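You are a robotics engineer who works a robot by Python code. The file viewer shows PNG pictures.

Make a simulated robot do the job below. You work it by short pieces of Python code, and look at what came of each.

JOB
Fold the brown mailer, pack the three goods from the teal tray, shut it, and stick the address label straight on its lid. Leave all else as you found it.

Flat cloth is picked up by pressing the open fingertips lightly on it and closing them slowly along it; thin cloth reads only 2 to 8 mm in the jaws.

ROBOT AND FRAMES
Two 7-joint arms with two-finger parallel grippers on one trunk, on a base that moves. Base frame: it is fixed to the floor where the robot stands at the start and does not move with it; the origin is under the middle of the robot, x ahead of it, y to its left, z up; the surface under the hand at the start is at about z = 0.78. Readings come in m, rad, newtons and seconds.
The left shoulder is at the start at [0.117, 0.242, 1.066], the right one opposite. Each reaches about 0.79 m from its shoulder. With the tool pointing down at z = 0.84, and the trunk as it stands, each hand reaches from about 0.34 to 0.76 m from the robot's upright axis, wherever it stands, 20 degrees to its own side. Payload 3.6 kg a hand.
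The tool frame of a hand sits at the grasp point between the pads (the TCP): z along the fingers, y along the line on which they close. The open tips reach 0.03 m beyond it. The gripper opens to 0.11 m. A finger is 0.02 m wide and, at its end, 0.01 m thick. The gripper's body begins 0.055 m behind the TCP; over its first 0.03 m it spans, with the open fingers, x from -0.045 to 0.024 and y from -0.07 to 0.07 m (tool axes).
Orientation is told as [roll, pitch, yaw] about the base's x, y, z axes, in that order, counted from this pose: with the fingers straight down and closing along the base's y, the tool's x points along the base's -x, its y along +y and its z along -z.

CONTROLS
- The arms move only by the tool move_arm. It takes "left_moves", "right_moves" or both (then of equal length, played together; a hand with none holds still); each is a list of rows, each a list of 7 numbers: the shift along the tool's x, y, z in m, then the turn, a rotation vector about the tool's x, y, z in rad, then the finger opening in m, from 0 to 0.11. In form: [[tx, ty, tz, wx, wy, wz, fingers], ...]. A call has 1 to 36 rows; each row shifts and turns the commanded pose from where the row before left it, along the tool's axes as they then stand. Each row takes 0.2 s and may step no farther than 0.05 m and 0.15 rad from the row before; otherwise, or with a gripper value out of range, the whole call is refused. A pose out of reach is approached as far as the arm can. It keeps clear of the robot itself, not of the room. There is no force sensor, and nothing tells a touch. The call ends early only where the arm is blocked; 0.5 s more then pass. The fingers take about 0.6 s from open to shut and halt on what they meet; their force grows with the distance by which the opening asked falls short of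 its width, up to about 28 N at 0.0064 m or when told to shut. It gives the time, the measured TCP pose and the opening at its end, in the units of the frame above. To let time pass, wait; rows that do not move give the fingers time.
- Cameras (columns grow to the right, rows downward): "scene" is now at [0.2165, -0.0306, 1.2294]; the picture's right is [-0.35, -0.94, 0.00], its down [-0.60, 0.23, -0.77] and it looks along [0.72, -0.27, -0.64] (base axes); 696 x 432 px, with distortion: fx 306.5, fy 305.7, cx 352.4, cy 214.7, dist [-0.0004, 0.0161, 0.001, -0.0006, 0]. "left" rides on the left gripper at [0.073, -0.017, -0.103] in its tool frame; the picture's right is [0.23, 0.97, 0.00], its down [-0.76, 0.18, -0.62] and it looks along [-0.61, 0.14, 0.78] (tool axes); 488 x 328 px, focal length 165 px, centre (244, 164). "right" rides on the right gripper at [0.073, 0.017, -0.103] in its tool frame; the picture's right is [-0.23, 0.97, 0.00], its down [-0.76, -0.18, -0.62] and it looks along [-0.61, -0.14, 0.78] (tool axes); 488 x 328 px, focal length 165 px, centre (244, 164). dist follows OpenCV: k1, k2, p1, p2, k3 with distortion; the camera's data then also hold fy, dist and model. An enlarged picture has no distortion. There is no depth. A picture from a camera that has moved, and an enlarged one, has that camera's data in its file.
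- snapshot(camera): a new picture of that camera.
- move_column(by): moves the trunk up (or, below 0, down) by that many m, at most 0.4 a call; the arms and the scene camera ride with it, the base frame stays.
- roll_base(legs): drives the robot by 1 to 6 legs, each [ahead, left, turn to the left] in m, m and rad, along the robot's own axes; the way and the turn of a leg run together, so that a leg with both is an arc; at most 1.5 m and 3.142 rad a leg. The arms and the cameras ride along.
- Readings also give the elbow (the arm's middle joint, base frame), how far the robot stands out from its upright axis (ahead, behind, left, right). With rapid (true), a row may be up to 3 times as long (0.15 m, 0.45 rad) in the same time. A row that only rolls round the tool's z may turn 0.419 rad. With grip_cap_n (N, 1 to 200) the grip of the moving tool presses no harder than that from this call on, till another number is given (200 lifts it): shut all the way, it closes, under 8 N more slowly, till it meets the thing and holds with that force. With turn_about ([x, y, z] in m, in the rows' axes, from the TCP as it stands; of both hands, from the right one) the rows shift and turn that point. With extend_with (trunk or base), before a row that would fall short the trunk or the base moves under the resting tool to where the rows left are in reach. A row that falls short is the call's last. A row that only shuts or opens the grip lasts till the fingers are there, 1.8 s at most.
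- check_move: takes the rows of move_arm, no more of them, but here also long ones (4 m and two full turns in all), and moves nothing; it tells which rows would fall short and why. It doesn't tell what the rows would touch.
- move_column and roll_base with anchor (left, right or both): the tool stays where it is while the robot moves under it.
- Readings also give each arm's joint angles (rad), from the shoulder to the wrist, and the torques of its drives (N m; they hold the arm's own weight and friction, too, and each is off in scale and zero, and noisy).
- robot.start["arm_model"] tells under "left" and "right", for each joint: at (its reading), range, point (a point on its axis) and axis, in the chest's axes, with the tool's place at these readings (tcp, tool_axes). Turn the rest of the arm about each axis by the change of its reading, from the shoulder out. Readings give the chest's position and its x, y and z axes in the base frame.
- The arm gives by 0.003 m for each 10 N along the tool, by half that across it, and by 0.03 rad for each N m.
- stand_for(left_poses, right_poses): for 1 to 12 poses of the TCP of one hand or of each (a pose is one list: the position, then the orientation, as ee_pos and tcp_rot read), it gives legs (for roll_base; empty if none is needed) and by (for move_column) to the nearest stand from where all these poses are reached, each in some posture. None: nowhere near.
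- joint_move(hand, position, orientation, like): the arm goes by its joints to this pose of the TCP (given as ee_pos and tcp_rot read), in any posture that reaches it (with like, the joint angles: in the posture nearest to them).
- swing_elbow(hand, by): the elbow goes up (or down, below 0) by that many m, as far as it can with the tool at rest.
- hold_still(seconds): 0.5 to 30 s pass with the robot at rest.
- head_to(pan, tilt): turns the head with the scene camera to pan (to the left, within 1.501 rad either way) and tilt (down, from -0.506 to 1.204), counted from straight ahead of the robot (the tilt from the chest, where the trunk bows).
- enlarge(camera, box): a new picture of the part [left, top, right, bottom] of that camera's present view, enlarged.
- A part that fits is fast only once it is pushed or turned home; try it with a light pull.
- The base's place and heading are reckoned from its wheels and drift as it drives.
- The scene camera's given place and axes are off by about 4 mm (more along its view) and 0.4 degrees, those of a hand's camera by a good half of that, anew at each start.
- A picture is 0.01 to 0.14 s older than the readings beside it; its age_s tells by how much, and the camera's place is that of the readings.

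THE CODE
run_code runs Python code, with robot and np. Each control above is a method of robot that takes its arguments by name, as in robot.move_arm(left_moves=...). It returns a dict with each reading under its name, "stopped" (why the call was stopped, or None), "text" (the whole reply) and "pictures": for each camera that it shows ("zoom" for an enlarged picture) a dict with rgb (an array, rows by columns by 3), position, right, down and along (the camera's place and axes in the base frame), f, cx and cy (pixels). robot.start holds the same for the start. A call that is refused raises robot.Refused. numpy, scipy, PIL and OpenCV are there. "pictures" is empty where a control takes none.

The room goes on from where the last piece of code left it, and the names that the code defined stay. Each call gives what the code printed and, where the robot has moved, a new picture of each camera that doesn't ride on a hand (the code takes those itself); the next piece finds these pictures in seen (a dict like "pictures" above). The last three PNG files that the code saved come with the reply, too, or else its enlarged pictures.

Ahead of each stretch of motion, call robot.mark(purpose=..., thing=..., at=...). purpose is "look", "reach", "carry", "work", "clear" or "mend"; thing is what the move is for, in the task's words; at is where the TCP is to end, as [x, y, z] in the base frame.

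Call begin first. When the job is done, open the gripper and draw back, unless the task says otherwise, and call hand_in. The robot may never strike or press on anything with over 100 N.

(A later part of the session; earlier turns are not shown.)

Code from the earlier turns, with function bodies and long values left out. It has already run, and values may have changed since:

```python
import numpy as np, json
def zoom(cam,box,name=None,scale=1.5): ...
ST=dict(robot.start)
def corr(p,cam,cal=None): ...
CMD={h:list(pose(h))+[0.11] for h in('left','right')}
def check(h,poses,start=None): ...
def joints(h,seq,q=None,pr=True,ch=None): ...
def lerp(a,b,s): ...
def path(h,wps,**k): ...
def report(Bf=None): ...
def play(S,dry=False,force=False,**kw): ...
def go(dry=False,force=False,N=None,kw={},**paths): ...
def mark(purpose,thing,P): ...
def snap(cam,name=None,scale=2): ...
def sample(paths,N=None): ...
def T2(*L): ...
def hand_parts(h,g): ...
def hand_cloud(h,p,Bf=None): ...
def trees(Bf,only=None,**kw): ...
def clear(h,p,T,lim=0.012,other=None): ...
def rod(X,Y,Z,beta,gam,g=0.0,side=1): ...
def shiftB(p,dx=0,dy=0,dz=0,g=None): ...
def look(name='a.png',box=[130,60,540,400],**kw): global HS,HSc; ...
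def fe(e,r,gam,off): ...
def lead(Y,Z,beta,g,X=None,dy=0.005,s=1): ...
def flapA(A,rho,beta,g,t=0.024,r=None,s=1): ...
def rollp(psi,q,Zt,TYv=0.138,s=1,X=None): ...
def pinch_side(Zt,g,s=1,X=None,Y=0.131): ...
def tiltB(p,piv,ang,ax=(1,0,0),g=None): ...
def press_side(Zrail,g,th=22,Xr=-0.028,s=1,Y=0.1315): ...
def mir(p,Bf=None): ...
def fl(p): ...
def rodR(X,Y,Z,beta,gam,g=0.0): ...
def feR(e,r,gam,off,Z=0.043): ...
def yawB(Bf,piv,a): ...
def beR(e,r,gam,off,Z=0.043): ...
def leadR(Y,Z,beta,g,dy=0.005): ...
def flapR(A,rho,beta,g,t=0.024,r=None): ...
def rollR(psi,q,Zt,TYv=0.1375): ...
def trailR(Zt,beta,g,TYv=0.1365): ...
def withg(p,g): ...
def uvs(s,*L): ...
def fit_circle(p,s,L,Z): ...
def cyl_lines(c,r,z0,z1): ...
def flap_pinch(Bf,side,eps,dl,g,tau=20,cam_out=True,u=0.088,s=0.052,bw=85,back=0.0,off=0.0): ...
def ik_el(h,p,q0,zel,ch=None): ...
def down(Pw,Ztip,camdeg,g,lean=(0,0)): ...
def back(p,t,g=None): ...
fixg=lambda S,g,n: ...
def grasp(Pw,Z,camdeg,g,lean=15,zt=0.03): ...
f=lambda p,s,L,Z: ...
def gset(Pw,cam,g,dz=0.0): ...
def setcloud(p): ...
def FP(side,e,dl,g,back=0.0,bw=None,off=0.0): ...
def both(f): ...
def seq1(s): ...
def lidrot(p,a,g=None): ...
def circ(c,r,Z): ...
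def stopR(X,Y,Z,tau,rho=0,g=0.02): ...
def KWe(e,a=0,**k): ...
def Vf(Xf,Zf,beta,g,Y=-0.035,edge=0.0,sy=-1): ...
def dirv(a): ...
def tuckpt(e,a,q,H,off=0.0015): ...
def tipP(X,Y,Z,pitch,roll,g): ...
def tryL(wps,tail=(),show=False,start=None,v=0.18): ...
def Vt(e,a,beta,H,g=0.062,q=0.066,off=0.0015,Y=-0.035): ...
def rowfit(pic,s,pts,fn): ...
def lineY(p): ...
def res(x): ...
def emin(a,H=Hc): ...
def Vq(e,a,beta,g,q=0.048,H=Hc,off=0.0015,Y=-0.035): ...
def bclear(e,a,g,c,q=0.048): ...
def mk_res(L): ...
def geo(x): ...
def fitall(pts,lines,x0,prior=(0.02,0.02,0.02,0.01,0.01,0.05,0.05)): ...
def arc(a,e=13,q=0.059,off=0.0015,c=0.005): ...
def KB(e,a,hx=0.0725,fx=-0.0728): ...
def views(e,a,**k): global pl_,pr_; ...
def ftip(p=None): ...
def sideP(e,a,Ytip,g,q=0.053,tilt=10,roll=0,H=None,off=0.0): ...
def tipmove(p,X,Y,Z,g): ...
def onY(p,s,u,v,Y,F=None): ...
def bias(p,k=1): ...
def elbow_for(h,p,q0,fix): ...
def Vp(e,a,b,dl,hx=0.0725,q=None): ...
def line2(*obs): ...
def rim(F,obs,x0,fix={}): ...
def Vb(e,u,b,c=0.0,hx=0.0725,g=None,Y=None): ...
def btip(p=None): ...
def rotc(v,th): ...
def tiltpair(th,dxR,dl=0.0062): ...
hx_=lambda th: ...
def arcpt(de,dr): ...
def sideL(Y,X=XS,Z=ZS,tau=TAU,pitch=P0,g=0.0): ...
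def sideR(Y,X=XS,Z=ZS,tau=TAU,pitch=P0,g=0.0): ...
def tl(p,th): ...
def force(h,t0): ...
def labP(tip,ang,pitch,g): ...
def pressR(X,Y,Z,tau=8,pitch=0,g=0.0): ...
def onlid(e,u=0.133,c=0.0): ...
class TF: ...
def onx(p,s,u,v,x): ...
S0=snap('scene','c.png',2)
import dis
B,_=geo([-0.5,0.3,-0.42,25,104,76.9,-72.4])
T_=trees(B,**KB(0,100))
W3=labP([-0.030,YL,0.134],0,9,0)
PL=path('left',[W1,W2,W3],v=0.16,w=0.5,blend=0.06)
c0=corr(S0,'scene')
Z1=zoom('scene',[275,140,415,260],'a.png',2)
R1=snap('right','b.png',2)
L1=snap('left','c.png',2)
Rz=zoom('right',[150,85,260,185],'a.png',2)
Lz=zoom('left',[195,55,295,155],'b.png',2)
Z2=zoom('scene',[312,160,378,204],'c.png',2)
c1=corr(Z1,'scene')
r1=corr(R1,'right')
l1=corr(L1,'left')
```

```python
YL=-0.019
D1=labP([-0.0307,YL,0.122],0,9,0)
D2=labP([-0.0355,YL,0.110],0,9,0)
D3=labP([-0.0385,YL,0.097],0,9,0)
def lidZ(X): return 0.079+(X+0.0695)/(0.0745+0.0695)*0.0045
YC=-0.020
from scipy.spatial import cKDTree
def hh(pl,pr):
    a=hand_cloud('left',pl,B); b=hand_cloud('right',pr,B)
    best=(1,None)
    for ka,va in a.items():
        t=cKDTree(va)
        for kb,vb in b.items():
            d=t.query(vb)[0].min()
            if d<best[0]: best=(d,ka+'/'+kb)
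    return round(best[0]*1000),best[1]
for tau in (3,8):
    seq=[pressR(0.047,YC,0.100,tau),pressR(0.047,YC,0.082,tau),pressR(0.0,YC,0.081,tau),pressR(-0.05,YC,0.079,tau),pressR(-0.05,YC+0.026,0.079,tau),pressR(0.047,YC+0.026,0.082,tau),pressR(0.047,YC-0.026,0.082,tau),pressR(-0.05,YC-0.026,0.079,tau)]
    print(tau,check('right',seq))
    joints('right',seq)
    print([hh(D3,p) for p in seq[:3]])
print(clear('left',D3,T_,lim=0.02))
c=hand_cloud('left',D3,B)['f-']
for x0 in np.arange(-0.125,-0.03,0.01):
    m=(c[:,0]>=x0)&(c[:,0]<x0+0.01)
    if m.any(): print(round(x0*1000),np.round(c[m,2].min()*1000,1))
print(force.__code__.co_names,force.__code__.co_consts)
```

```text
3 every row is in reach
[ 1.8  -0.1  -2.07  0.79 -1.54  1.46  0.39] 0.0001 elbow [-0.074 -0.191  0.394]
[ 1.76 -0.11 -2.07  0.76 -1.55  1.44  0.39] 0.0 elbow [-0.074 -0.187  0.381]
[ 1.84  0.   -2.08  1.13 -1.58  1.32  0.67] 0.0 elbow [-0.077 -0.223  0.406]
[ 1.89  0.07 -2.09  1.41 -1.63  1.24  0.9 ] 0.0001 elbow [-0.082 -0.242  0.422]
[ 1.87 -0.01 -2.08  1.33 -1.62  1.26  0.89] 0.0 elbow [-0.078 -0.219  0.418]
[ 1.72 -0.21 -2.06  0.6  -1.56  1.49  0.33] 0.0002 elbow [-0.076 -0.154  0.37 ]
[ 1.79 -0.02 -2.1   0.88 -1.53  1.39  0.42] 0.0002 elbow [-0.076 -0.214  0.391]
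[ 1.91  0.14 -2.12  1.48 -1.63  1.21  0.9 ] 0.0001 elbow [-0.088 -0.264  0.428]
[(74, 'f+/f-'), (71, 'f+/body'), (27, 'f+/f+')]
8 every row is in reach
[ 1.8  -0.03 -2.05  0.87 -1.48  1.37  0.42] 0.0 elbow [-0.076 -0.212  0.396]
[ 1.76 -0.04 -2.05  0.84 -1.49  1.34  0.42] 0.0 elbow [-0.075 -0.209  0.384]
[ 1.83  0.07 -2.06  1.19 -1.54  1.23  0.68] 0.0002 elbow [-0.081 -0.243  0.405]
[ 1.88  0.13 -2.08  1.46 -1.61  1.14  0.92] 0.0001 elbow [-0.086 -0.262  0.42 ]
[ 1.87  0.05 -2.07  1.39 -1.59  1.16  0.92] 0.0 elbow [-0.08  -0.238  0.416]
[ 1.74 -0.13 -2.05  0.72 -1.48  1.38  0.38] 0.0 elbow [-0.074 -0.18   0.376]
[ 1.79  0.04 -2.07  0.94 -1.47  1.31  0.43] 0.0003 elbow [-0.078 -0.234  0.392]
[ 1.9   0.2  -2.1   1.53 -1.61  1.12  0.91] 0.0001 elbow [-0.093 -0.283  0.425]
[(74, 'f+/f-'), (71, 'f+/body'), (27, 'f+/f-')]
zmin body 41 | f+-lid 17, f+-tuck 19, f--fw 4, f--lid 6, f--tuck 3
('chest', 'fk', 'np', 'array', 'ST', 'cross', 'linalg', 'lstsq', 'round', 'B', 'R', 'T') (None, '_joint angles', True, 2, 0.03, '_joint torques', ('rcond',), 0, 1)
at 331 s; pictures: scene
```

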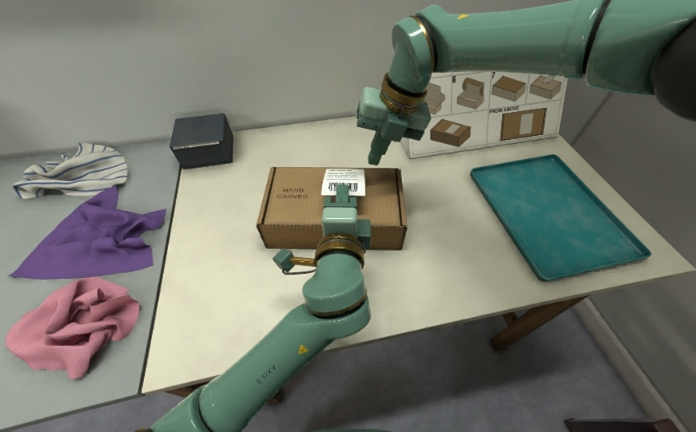

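```python
H1=pressR(0.047,YC,0.103,5)
PL=path('left',[D1,D2,D3],v=0.03,w=0.3,blend=0.006)
PR=path('right',[pressR(0.045,-0.035,0.125,8),H1],v=0.06,w=0.3,blend=0.02)
mark('carry','address label',D3[0])
r=go(left=PL,right=PR)
report(B)
t0R=np.array(ST['right_joint torques']); t0L=np.array(ST['left_joint torques'])
Z1=zoom('scene',[275,140,415,260],'a.png',2)
R1=snap('right','b.png',2)
Lz=zoom('left',[165,45,295,175],'c.png',2)
```

```text
8 rows, t= 333.1
left tcp [ 62.4 -17.  100.7] err mm [ 0.8  0.7 -1. ] mrad [ 7. -7.  2.] g 0.0002 q [ 0.24  0.07 -0.9   1.86 -0.76 -1.17 -0.13] elb [-0.25  0.28  0.08]
right tcp [172.4 -45.5 131.6] err mm [-0.6  1.6 -1.3] mrad [ 2.  6. -0.] g 0.0 q [ 1.82 -0.09 -2.11  0.81 -1.45  1.41  0.39] elb [-0.08 -0.19  0.4 ]
left tcp [-67.5 -18.1 100.7] err mm [ 0.6  0.9 -1. ] mrad [ 8. -5.  2.] g 0.0002 q [ 0.24  0.07 -0.9   1.86 -0.76 -1.17 -0.13] elb [-0.44  0.21  0.08]
right tcp [ 46.  -21.2 131.6] err mm [-1.   1.4 -1.3] mrad [ 1.  6. -0.] g 0.0 q [ 1.82 -0.09 -2.11  0.81 -1.45  1.41  0.39] elb [-0.16 -0.22  0.4 ]
at 333 s; pictures: scene, a.png, b.png, c.png
```

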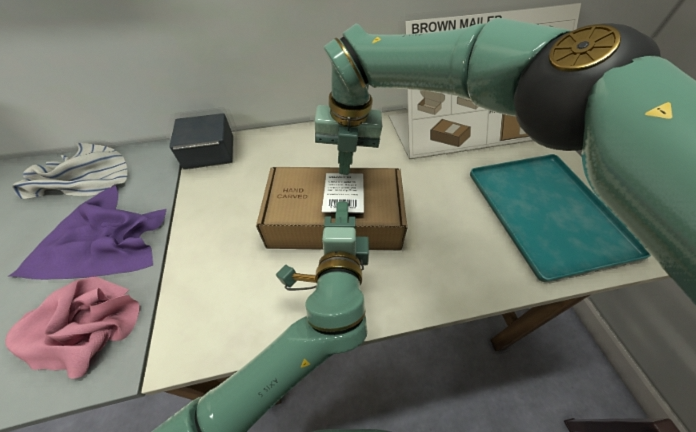

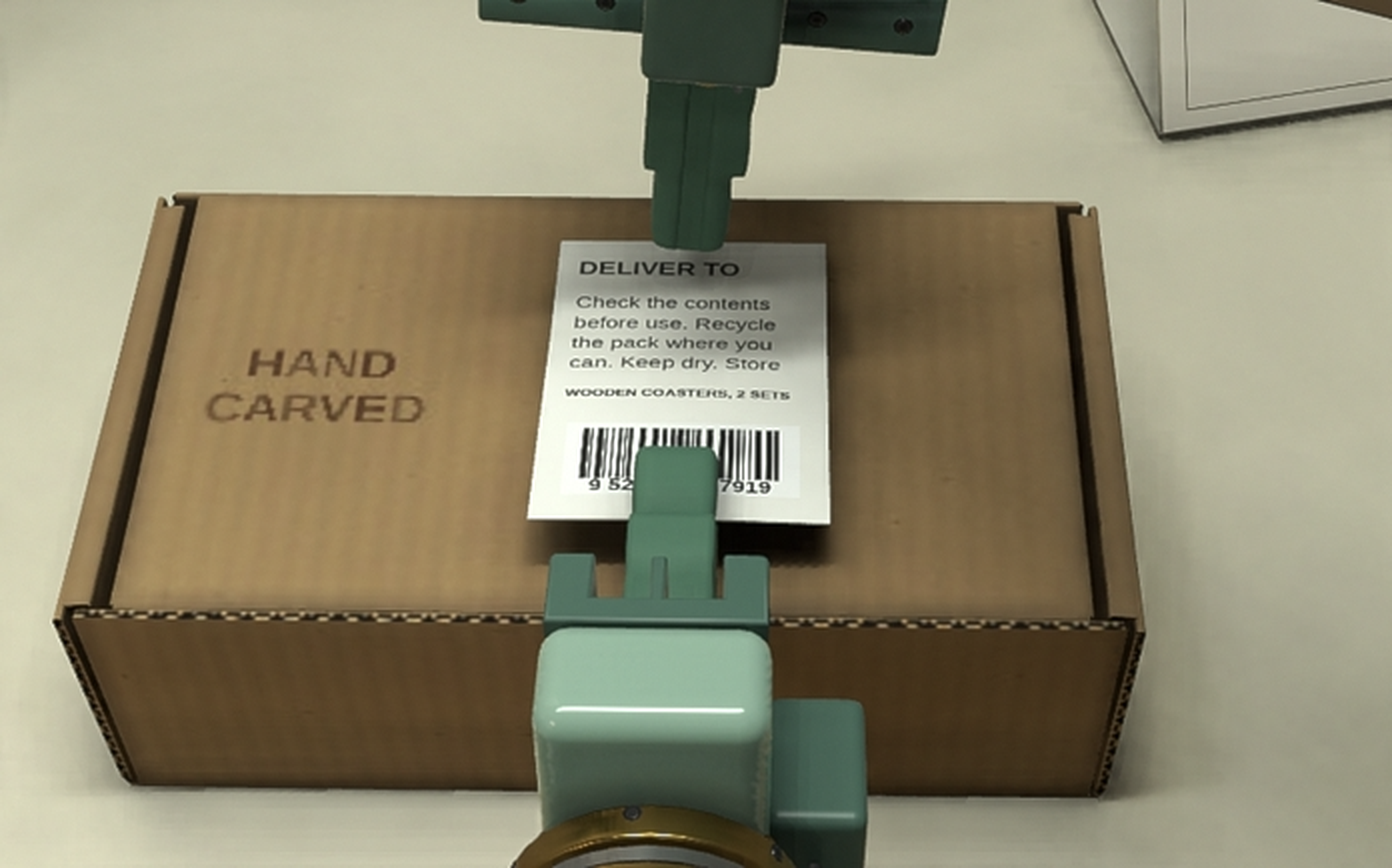

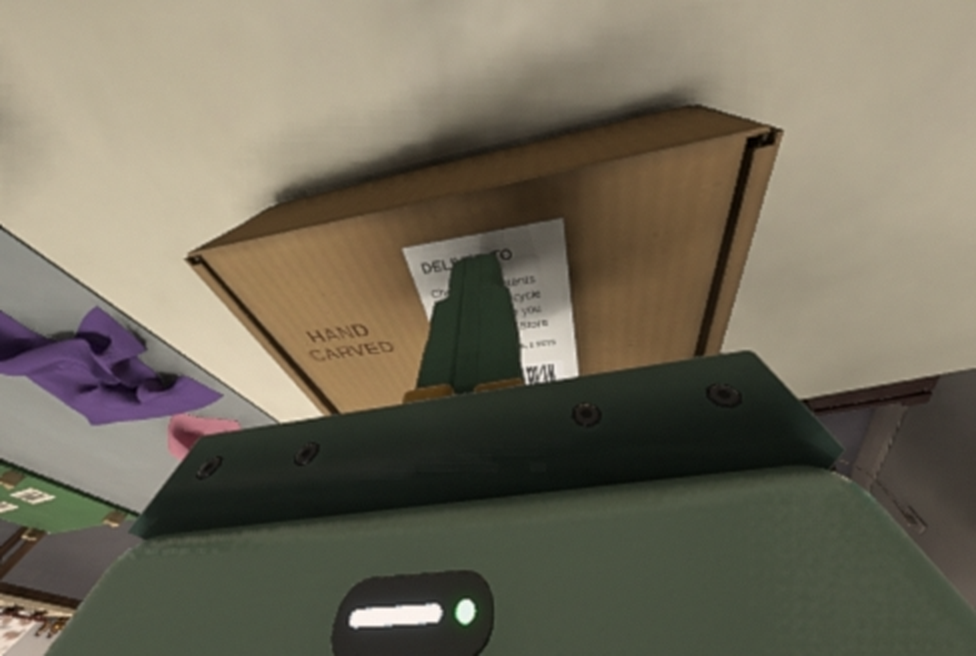

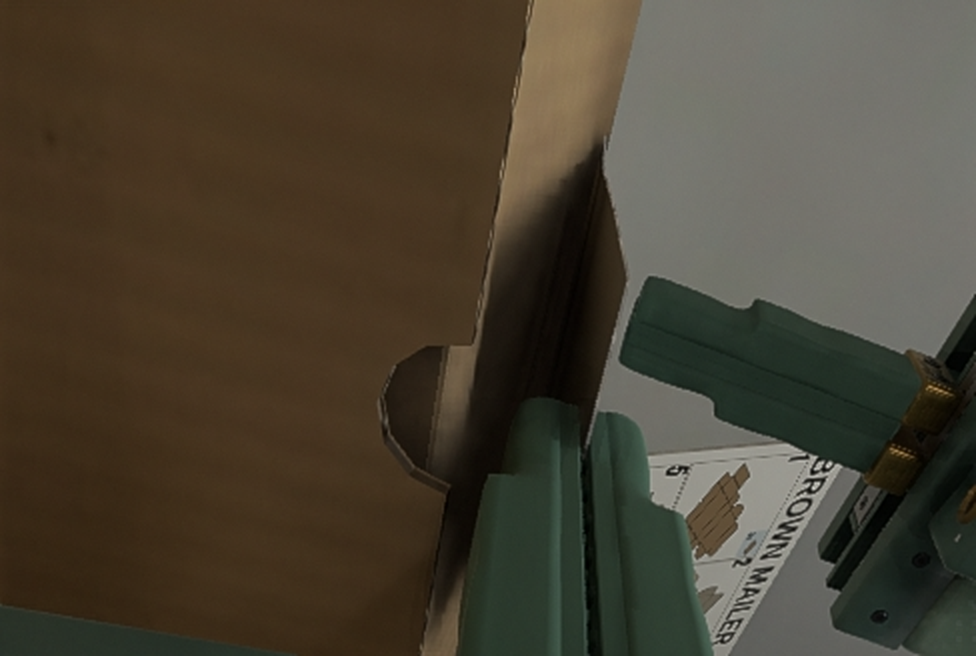

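```python
c1=corr(Z1,'scene'); r1=corr(R1,'right')
print('far scene',f(c1,2,[(561,240),(826,244)],0.0835))
print('far right',f(r1,2,[(403,248),(563,218)],0.0835))
print('hinge right',f(r1,2,[(205,256),(750,130)],0.0835))
print('FL',T2((c1,2,561,240),(r1,2,403,248)))
print('FR',T2((c1,2,826,244),(r1,2,563,218)))
print('near',f(c1,2,[(527,519),(831,524)],0.099))
print('box',f(c1,2,[(54,620),(1146,633)],0.0825),f(c1,2,[(199,195),(1057,204)],0.0835))
```

```text
far scene [[57.7, 18.0], [57.4, -58.1]]
far right [[55.4, 19.2], [55.3, -56.5]]
hinge right [[71.0, 124.4], [74.4, -123.8]]
[56.1 18.  85.3] [[-0.4, -0.2], [0.3, -0.0]]
FL [0.05610933 0.01804127 0.08525889]
[ 55.9 -57.3  85. ] [[-1.4, 0.0], [1.0, -0.2]]
FR [ 0.05586362 -0.05726261  0.08495777]
near [[-55.5, 18.1], [-55.9, -58.2]]
box [[-76.8, 136.8], [-76.4, -137.5]] [[74.3, 125.0], [74.7, -125.6]]
at 333 s; pictures: none, as the robot has not moved
```

```python
YC=-0.021
P1=pressR(0.047,YC,0.0828,5)
mark('work','address label',P1[0])
r=go(right=path('right',[P1],v=0.03,w=0.3))
report(B)
print('F',force('right',t0R))
Z1=zoom('scene',[275,140,415,260],'a.png',2)
Lz=zoom('left',[195,55,295,155],'b.png',2)
```

```text
5 rows, t= 334.2
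left tcp [ 62.7 -17.2 101.2] err mm [ 1.1  0.6 -0.5] mrad [ 3. -9.  3.] g 0.0002 q [ 0.24  0.07 -0.89  1.86 -0.76 -1.17 -0.13] elb [-0.25  0.28  0.08]
right tcp [172.1 -47.  113.8] err mm [-0.7  1.   1.1] mrad [ 3.  4. -0.] g 0.0 q [ 1.78 -0.1  -2.12  0.78 -1.45  1.38  0.39] elb [-0.07 -0.2   0.39]
left tcp [-67.2 -18.2 101.2] err mm [ 0.9  0.8 -0.5] mrad [ 5. -8.  3.] g 0.0002 q [ 0.24  0.07 -0.89  1.86 -0.76 -1.17 -0.13] elb [-0.44  0.2   0.08]
right tcp [ 46.1 -22.8 113.8] err mm [-0.9  0.8  1.1] mrad [ 2.  5. -0.] g 0.0 q [ 1.78 -0.1  -2.12  0.78 -1.45  1.38  0.39] elb [-0.16 -0.22  0.39]
F [  3.2   1.6 -10. ]
at 334 s; pictures: scene, a.png, b.png
```

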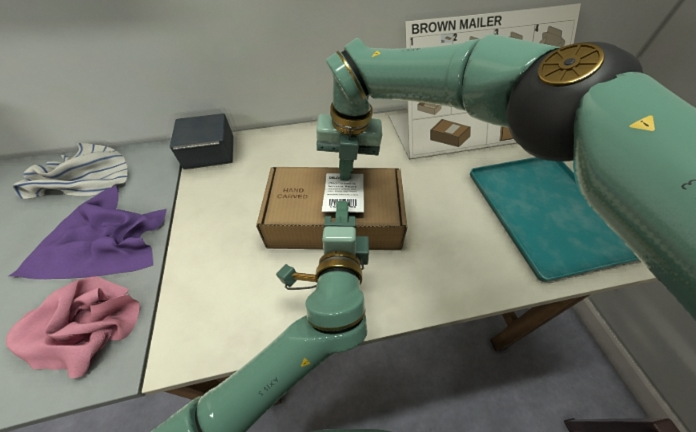

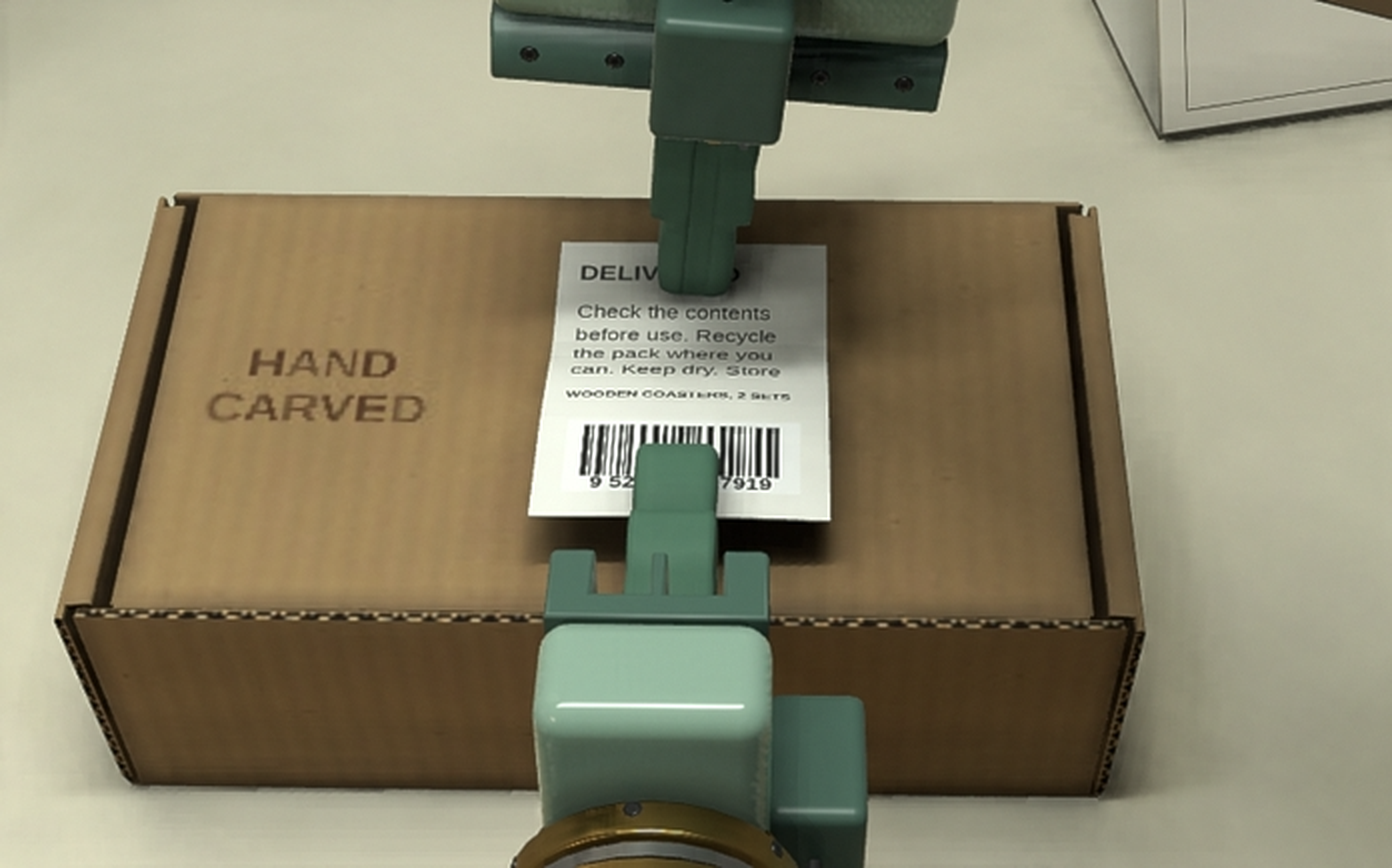

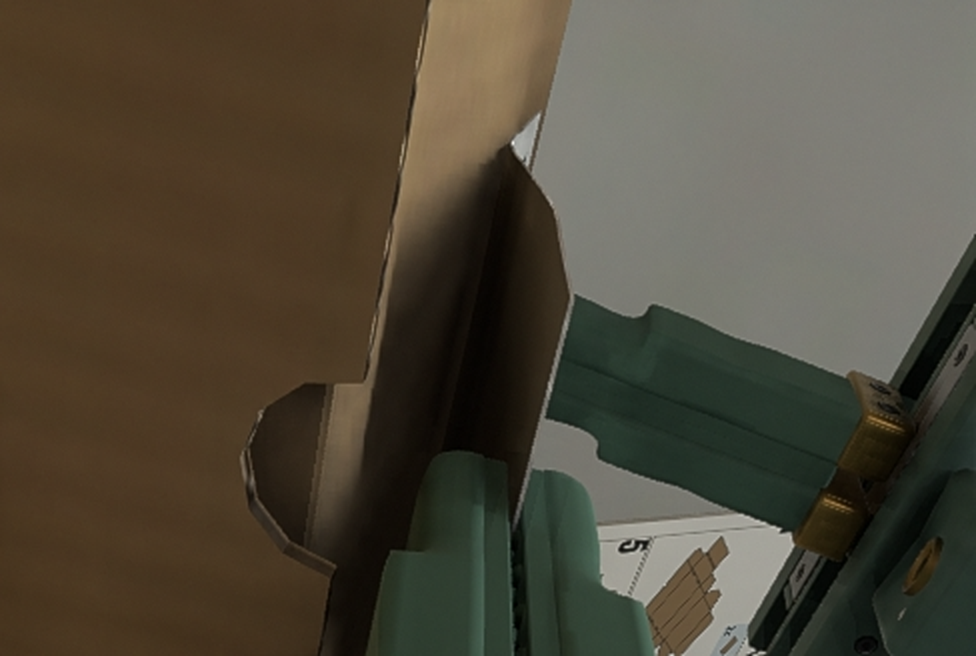

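```python
E1=labP([-0.0395,YL,0.1000],0,9,0.008)
E2=labP([-0.066,YL,0.1035],0,9,0.010)
E3=labP([-0.108,YL+0.004,0.118],0,9,0.030)
for p in (E1,E2,E3): print(clear('left',p,T_,lim=0.02))
seq=[E1,E1,lerp(E1,E2,.2),lerp(E1,E2,.55),E2,lerp(E2,E3,.4),lerp(E2,E3,.8),E3]
print([clear('left',p,T_,lim=0.008) for p in seq])
print(check('left',seq))
joints('left',seq[-1:])
mark('clear','address label',E3[0])
r=play({'left':seq})
report(B)
print('F',force('right',t0R))
Z1=zoom('scene',[275,140,415,260],'a.png',2)
Lz=zoom('left',[170,60,290,170],'b.png',2)
```

```text
zmin body 44 | f--fw 3, f--lid 4, f--tuck 2
zmin body 48 | f--fw 7, f--lid 8, f--tuck 6
zmin body 62 | 
['zmin body 44 | f--fw 3, f--lid 4, f--tuck 2', 'zmin body 44 | f--fw 3, f--lid 4, f--tuck 2', 'zmin body 45 | f--fw 6, f--lid 6, f--tuck 7', 'zmin body 46 | f--lid 7, f--tuck 7', 'zmin body 48 | f--fw 7, f--tuck 6', 'zmin body 53 | ', 'zmin body 59 | ', 'zmin body 62 | ']
every row is in reach
[ 0.08  0.11 -0.97  2.07 -0.82 -1.26 -0.18] 0.0002 elbow [-0.295  0.302  0.076]
8 rows, t= 336.8
left tcp [ -5.9   1.1 122.4] err mm [-0.7 -0.6 -0.3] mrad [ 3. -4.  0.] g 0.0304 q [ 0.09  0.11 -0.98  2.08 -0.81 -1.27 -0.17] elb [-0.29  0.3   0.07]
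right tcp [172.  -47.  113.7] err mm [-0.8  1.1  1. ] mrad [ 2. -0. -3.] g 0.0 q [ 1.78 -0.1  -2.12  0.79 -1.45  1.38  0.4 ] elb [-0.07 -0.2   0.39]
left tcp [-138.1  -15.8  122.4] err mm [-0.5 -0.8 -0.3] mrad [ 4. -3.  0.] g 0.0304 q [ 0.09  0.11 -0.98  2.08 -0.81 -1.27 -0.17] elb [-0.48  0.21  0.07]
right tcp [ 45.9 -22.8 113.7] err mm [-1.1  0.9  1. ] mrad [ 2. -0. -3.] g 0.0 q [ 1.78 -0.1  -2.12  0.79 -1.45  1.38  0.4 ] elb [-0.16 -0.22  0.39]
F [ 1.7 -0.4 -6.9]
at 337 s; pictures: scene, a.png, b.png
```

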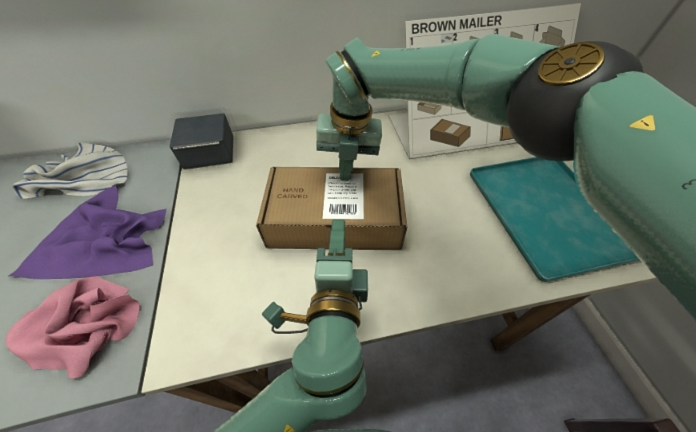

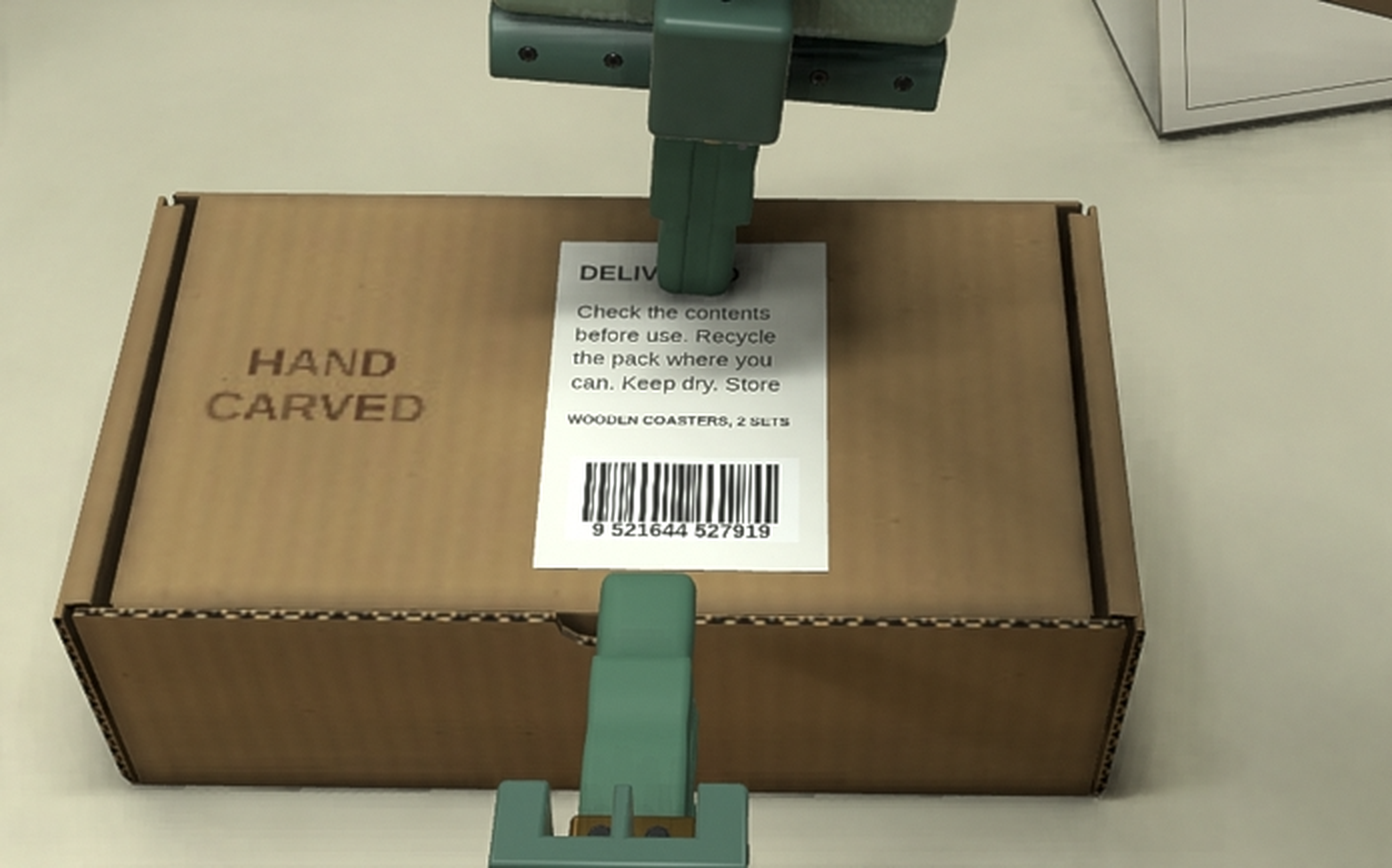

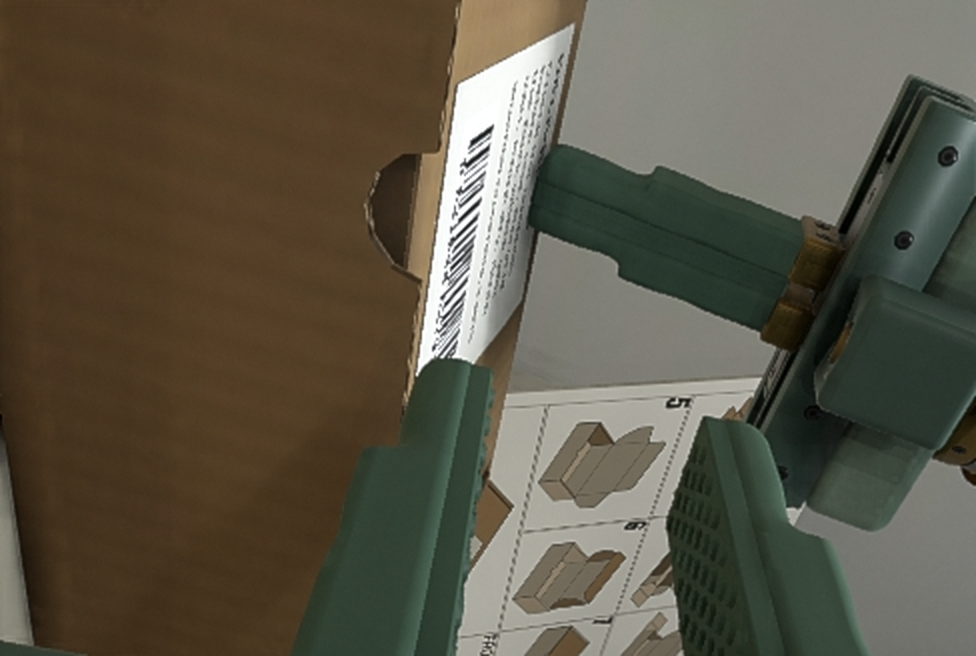

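```python
def wp(X,Y,dz=0.0): return pressR(X,Y,lidZ(X)+0.0001+dz,5)
P2=wp(-0.047,YC)
print(hh(CMD['left'],P2))
mark('work','address label',P2[0])
r=go(right=path('right',[P2],v=0.05,w=0.3))
report(B)
print('F',force('right',t0R))
Z1=zoom('scene',[275,140,415,260],'a.png',2)
Lz=zoom('left',[170,60,290,170],'b.png',2)
```

```text
(25, 'f+/body')
11 rows, t= 339.3
left tcp [ -5.6   0.3 122.4] err mm [-0.4 -1.4 -0.3] mrad [ 3. -3.  0.] g 0.0304 q [ 0.09  0.11 -0.98  2.07 -0.81 -1.27 -0.17] elb [-0.29  0.3   0.07]
right tcp [ 83.8 -24.5 113.4] err mm [2.6 2.5 3.7] mrad [-0. -8. -2.] g 0.0 q [ 1.93  0.06 -2.14  1.42 -1.54  1.15  0.9 ] elb [-0.08 -0.24  0.43]
left tcp [-137.7  -16.5  122.4] err mm [-0.1 -1.5 -0.3] mrad [ 4. -2.  0.] g 0.0304 q [ 0.09  0.11 -0.98  2.07 -0.81 -1.27 -0.17] elb [-0.48  0.21  0.07]
right tcp [-45.  -20.6 113.4] err mm [2.  3.  3.7] mrad [ 2. -8. -2.] g 0.0 q [ 1.93  0.06 -2.14  1.42 -1.54  1.15  0.9 ] elb [-0.16 -0.27  0.43]
F [ -4.6   0.6 -12.4]
at 339 s; pictures: scene, a.png, b.png
```

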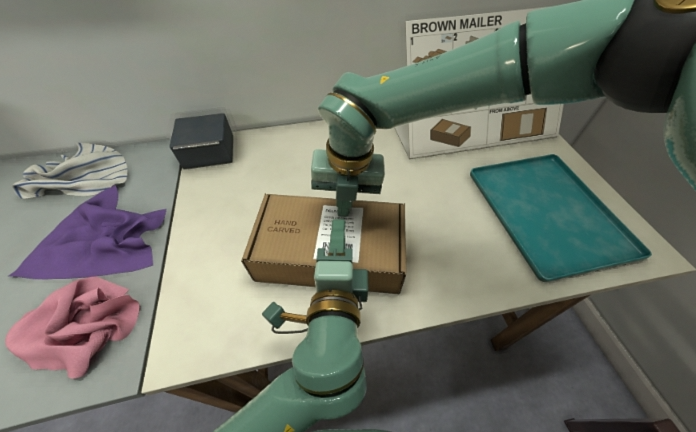

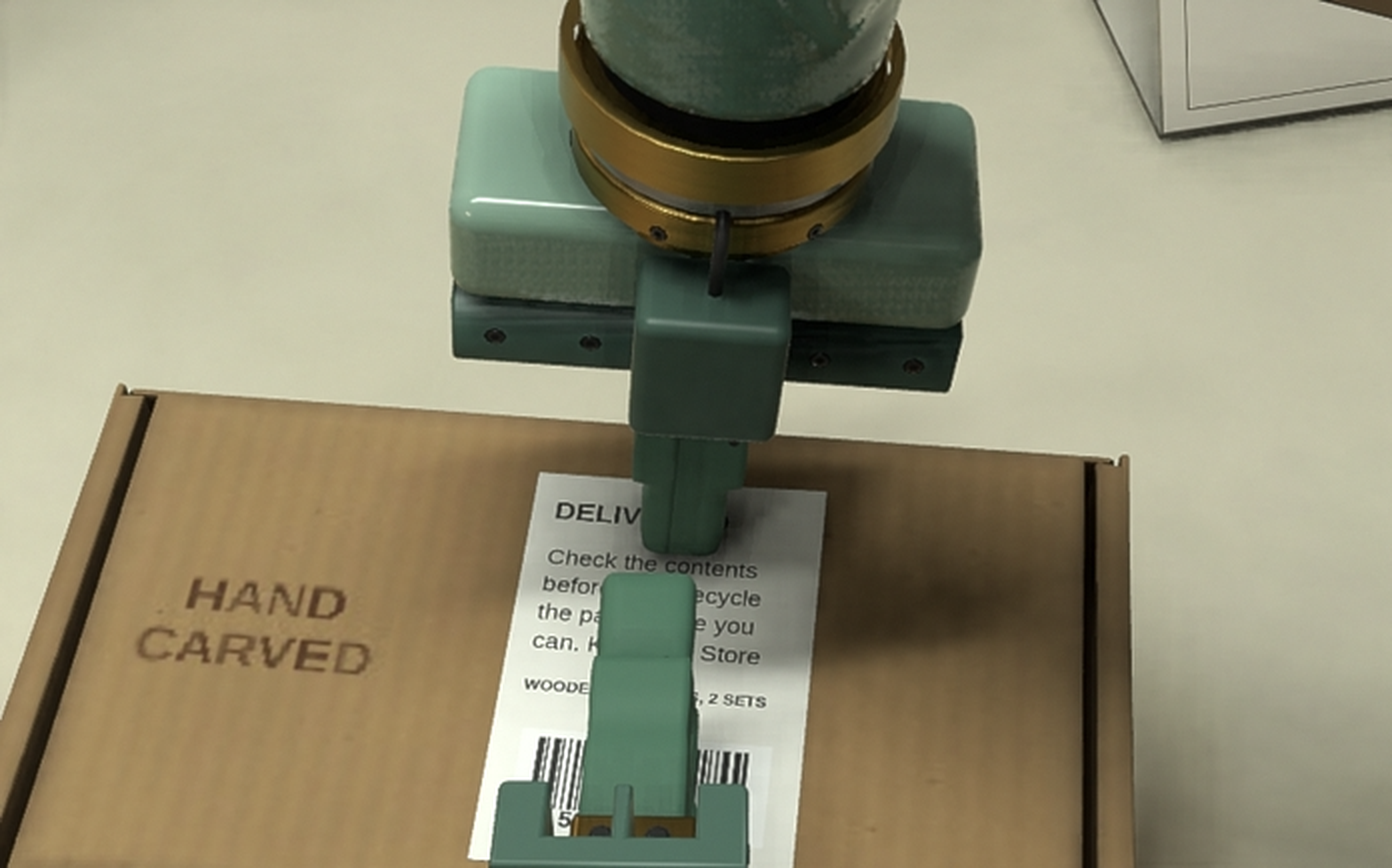

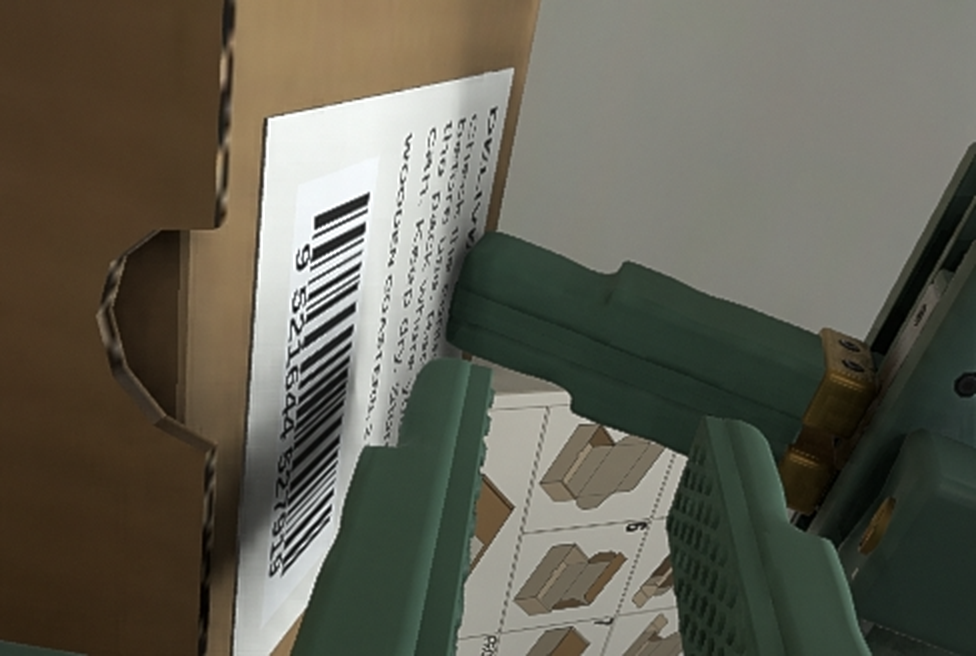

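```python
Z1=zoom('scene',[235,182,425,300],'a.png',2)
R1=snap('right','b.png',2)
```

```text
at 339 s; pictures: a.png, b.png
```

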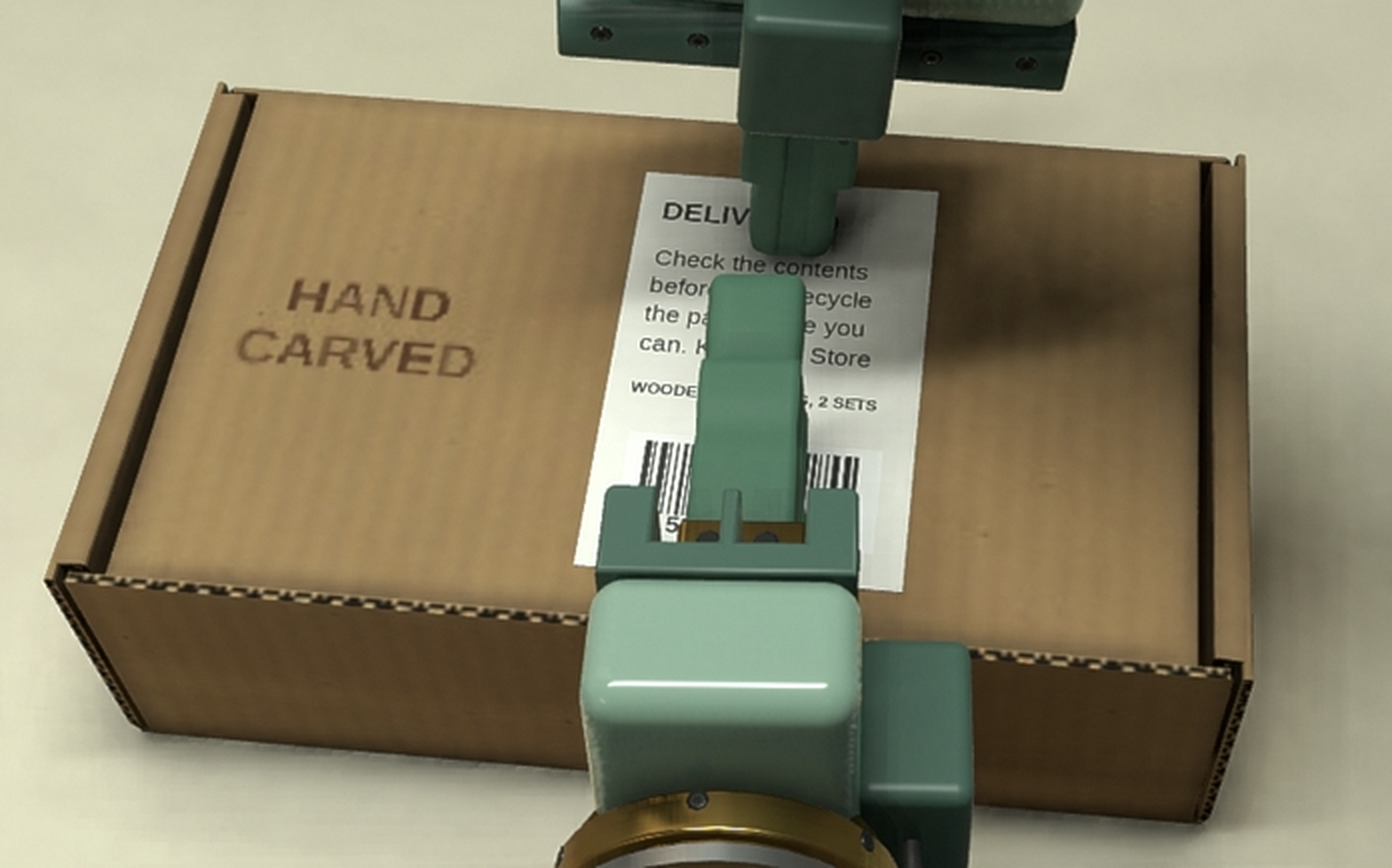

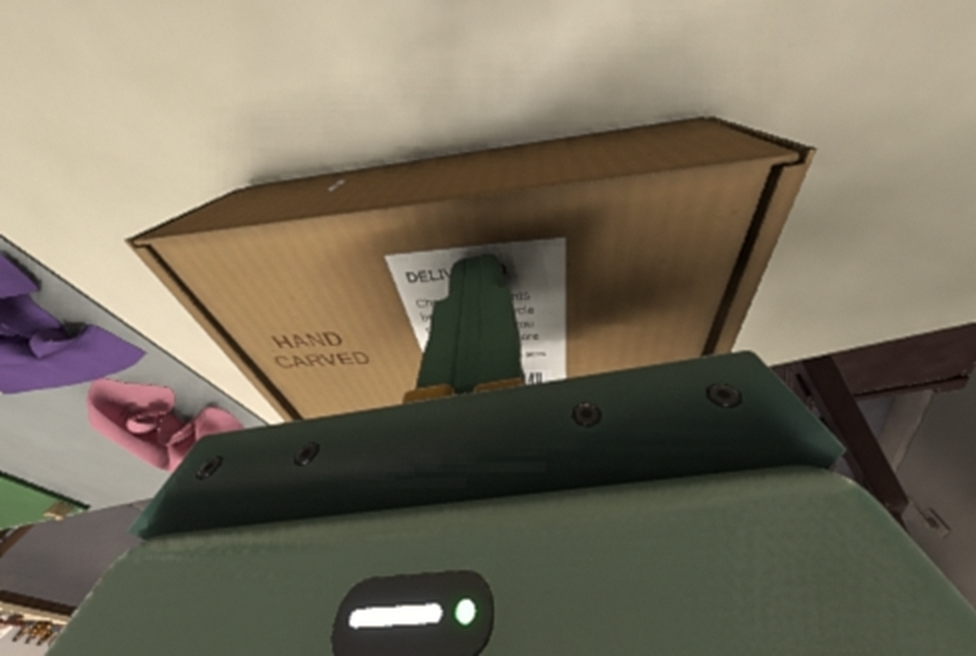

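```python
c1=corr(Z1,'scene')
obs=np.array(f(c1,2,[(44,581),(1253,682)],0.0825)+f(c1,2,[(220,84),(1246,157)],0.0845)+f(c1,2,[(258,94),(1199,161)],0.0835)+f(c1,2,[(108,571),(1198,663)],0.079))
print(obs)
ref=np.array([[-76.5,137.0],[-76.4,-137.1],[73.2,136.2],[73.5,-136.6],[74.5,125.2],[74.1,-124.9],[-69.5,124.6],[-69.6,-125.0]])
a=ref-ref.mean(0); b=obs-obs.mean(0)
th=np.arctan2((a[:,0]*b[:,1]-a[:,1]*b[:,0]).sum(),(a*b).sum())
Rm=np.array([[np.cos(th),-np.sin(th)],[np.sin(th),np.cos(th)]])
t=obs.mean(0)-Rm@ref.mean(0)
print(np.degrees(th),t,np.round(obs-(ref@Rm.T+t),1))
B_lab=B
B,_=geo([t[0],t[1],np.degrees(th),25,104,76.9,-72.4])
print(B.o,B.yaw)
print('label',f(c1,2,[(646,172),(938,191)],0.083),f(c1,2,[(573,564),(903,591)],0.0797))
report(B)
T_=trees(B,**KB(0,100))
print(clear('left',CMD['left'],T_,lim=0.03))
print(B.inv(CMD['right'][0]+0.03*CMD['right'][1][:,2]), B.inv(CMD['left'][0]+0.03*CMD['left'][1][:,2]))
print(robot.start['left_ee_pos'],robot.start['right_ee_pos'])
```

```text
[[-149.3  147.2]
 [-170.2 -126.3]
 [  -0.8  134.2]
 [ -21.5 -137.8]
 [  -3.3  123.8]
 [ -22.2 -125.6]
 [-144.6  134.5]
 [-164.  -115. ]]
-4.413694877337771 [-84.89300488   4.48152248] [[ 1.3  0.2]
 [ 1.4  0. ]
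 [ 0.6 -0.4]
 [ 0.6 -0.4]
 [-2.3  0.2]
 [-1.6  0.2]
 [-0.   0.4]
 [-0.1 -0.2]]
Traceback (most recent call last):
  File "code252", line 12, in <module>
    B,_=geo([t[0],t[1],np.degrees(th),25,104,76.9,-72.4])
        ~~~^^^^^^^^^^^^^^^^^^^^^^^^^^^^^^^^^^^^^^^^^^^^^^
  File "code188", line 5, in geo
    F_=Frame(B.p([dx/1000,dy/1000,0]),B.yaw+d(yw))
  File "code15", line 13, in __init__
    def __init__(s,org,yaw): s.o=np.array(org,float); s.yaw=yaw; s.R=Rz(yaw)
                                                                     ~~^^^^^
TypeError: 'dict' object is not callable
at 339 s; pictures: none, as the robot has not moved
```

```python
def Rz(a_):
    c_,s_=np.cos(a_),np.sin(a_)
    return np.array([[c_,-s_,0],[s_,c_,0],[0,0,1.0]])
import types
mine={'Lz','Z1','Z2','R1','L1','c1','r1','l1','a','b','t','th','Rm','c','m','r','S','W1','W2','W3','W4','D1','D2','D3','H1','P1','P2','E1','E2','E3','hh','wp','F','n','o','src','dst','Hm','seq','tau','x0','p','nm','hc','obs','ref','Zc','Rc','S0','Zs','Zs2','cb','c0','YL','YC','T_','PL','PR','lidZ'}
def gl(co):
    s=set(i.argval for i in dis.get_instructions(co) if i.opname in('LOAD_GLOBAL',))
    for k in co.co_consts:
        if isinstance(k,types.CodeType): s|=gl(k)
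    return s
for n_,o_ in list(globals().items()):
    fs=[]
    if isinstance(o_,types.FunctionType) and o_.__code__.co_filename.startswith('code'): fs=[o_]
    elif isinstance(o_,type) and n_ in('Frame','Path'): fs=[v for v in vars(o_).values() if isinstance(v,types.FunctionType)]
    for f_ in fs:
        u=gl(f_.__code__)&mine
        if u: print(n_,u)
B,_=geo([t[0],t[1],np.degrees(th),25,104,76.9,-72.4])
print(B.o,B.yaw)
print('label',f(c1,2,[(646,172),(938,191)],0.083),f(c1,2,[(573,564),(903,591)],0.0797))
report(B)
T_=trees(B,**KB(0,100))
print(clear('left',CMD['left'],T_,lim=0.03))
print(B.inv(CMD['right'][0]+0.03*CMD['right'][1][:,2]), B.inv(CMD['left'][0]+0.03*CMD['left'][1][:,2]))
```

```text
slide_pose {'c0', 'c1'}
wrist_moment {'Rc'}
arc {'YL'}
wp {'lidZ'}
elbow_for {'Rc'}
Vp {'YL'}
Vb {'YL'}
arcpt {'c0'}
[ 0.61013514 -0.28571516  0.7805    ] -0.4774817524468134
label [[55.8, 18.3], [56.6, -57.7]] [[-58.2, 18.5], [-58.1, -57.9]]
left tcp [-51.1 -25.  122.4] err mm [-0.  -1.5 -0.3] mrad [ 4. -2.  0.] g 0.0304 q [ 0.09  0.11 -0.98  2.07 -0.81 -1.27 -0.17] elb [-0.41  0.18  0.07]
right tcp [ 41.7 -22.  113.4] err mm [1.8 3.1 3.7] mrad [ 2. -8. -2.] g 0.0 q [ 1.93  0.06 -2.14  1.42 -1.54  1.15  0.9 ] elb [-0.05 -0.28  0.43]
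zmin body 62 | f--fw 13, f--lid 12, f--tuck 12
[ 0.03974162 -0.02248981  0.07980312] [-0.02153922 -0.021202    0.118     ]
at 339 s; pictures: none, as the robot has not moved
```

```python
YC=-0.0205
def tipB(p): return B.inv(p[0]+0.03*p[1][:,2])
def hop(X0,Y0,g0,tau0,X1,g1,tau1,wait=0):
    rows=[]
    prof=[(0,.007,0),(.12,.016,0)]+[(.12+.1*(i+1)/max(wait,1),.018,0) for i in range(wait)]+[(.58,.018,1),(.93,.013,1),(1,.005,1),(1,-.002,1),(1,-.002,1)]
    for s_,dz,k in prof:
        X=X0+s_*(X1-X0)
        rows.append(pressR(X,Y0+s_*(YC-Y0),lidZ(X)+dz,tau0+s_*(tau1-tau0),0,g1 if k else g0))
    return rows
LA=labP([-0.045,0.015,0.150],6,9,0.035)
LB=labP([-0.040,0.120,0.205],10,12,0.08)
LC=labP([-0.030,0.205,0.235],12,15,0.10)
PL=path('left',[LA,LB,LC],v=0.2,w=0.5,blend=0.04)
SL=sample({'left':PL})['left']
x_,y_,z_=tipB(CMD['right'])
SR=hop(x_,y_,0,5,0.0,0,0,wait=2)
n_=max(len(SL),len(SR))
SL=sample({'left':PL},N=n_)['left']
SR=SR+[SR[-1]]*(n_-len(SR))
print(len(SL),len(SR))
for pl,pr in zip(SL,SR): print(np.round(tipB(pl)*1000),round(pl[2],3),np.round(tipB(pr)*1000),hh(pl,pr),clear('left',pl,T_,lim=0.02))
print(check('left',SL),check('right',SR))
joints('left',SL[::2]+SL[-1:]); joints('right',SR[-1:]+[pressR(-0.045,YC,0.078,0),pressR(0.044,YC,0.081,0)])
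```

```text
9 9
[-27. -13. 125.] 0.031 [ 40. -22.  89.] (30, 'f+/body') zmin body 69 | f--fw 18, f--lid 18, f--tuck 17
[-39.  10. 144.] 0.035 [ 35. -22.  98.] (28, 'f+/body') zmin body 88 | 
[-43.  39. 162.] 0.045 [ 33. -22. 100.] (25, 'f+/body') zmin body 108 | 
[-42.  69. 179.] 0.058 [ 31. -22. 100.] (29, 'f+/body') zmin body 125 | 
[-41. 100. 194.] 0.071 [ 17. -21. 100.] (48, 'f+/body') zmin body 143 | 
[-38. 132. 208.] 0.082 [  3. -21.  94.] (71, 'body/body') zmin body 158 | 
[-35. 164. 220.] 0.09 [ -0. -21.  86.] (84, 'body/body') zmin body 172 | 
[-31. 194. 231.] 0.097 [ -0. -21.  79.] (105, 'body/body') zmin body 185 | 
[-30. 205. 235.] 0.1 [ -0. -21.  79.] (113, 'body/body') zmin body 189 | 
left hand would fall short: row 2, 3, 9 (row 2: the arm would meet the robot's body; short by 0.032 m and 0.017 rad; the last pose is in reach with the trunk moved by 0.1 m; with extend_with the robot looks for a place from which the rows are in reach) every row is in reach
[ 0.07  0.13 -0.97  2.12 -0.79 -1.28 -0.19] 0.0001 elbow [-0.296  0.308  0.075]
[ 0.01  0.2  -0.89  2.35 -0.68 -1.34 -0.32] 0.0001 elbow [-0.308  0.335  0.079]
[ 0.01  0.25 -0.72  2.49 -0.44 -1.42 -0.46] 0.0162 elbow [-0.301  0.354  0.082]
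[ 0.02  0.32 -0.46  2.49 -0.11 -1.5  -0.54] 0.0787 elbow [-0.287  0.379  0.088]
[ 0.04  0.38 -0.27  2.49  0.13 -1.57 -0.57] 0.0996 elbow [-0.274  0.398  0.094]
[ 0.04  0.38 -0.27  2.49  0.13 -1.57 -0.57] 0.0996 elbow [-0.274  0.399  0.095]
[ 1.96  0.01 -2.15  1.52 -1.6   1.2   1.12] 0.0001 elbow [-0.084 -0.227  0.443]
[ 1.99  0.01 -2.15  1.69 -1.65  1.15  1.31] 0.0 elbow [-0.086 -0.226  0.453]
[ 1.92 -0.01 -2.16  1.33 -1.55  1.25  0.93] 0.0 elbow [-0.081 -0.221  0.431]
at 339 s; pictures: scene
```

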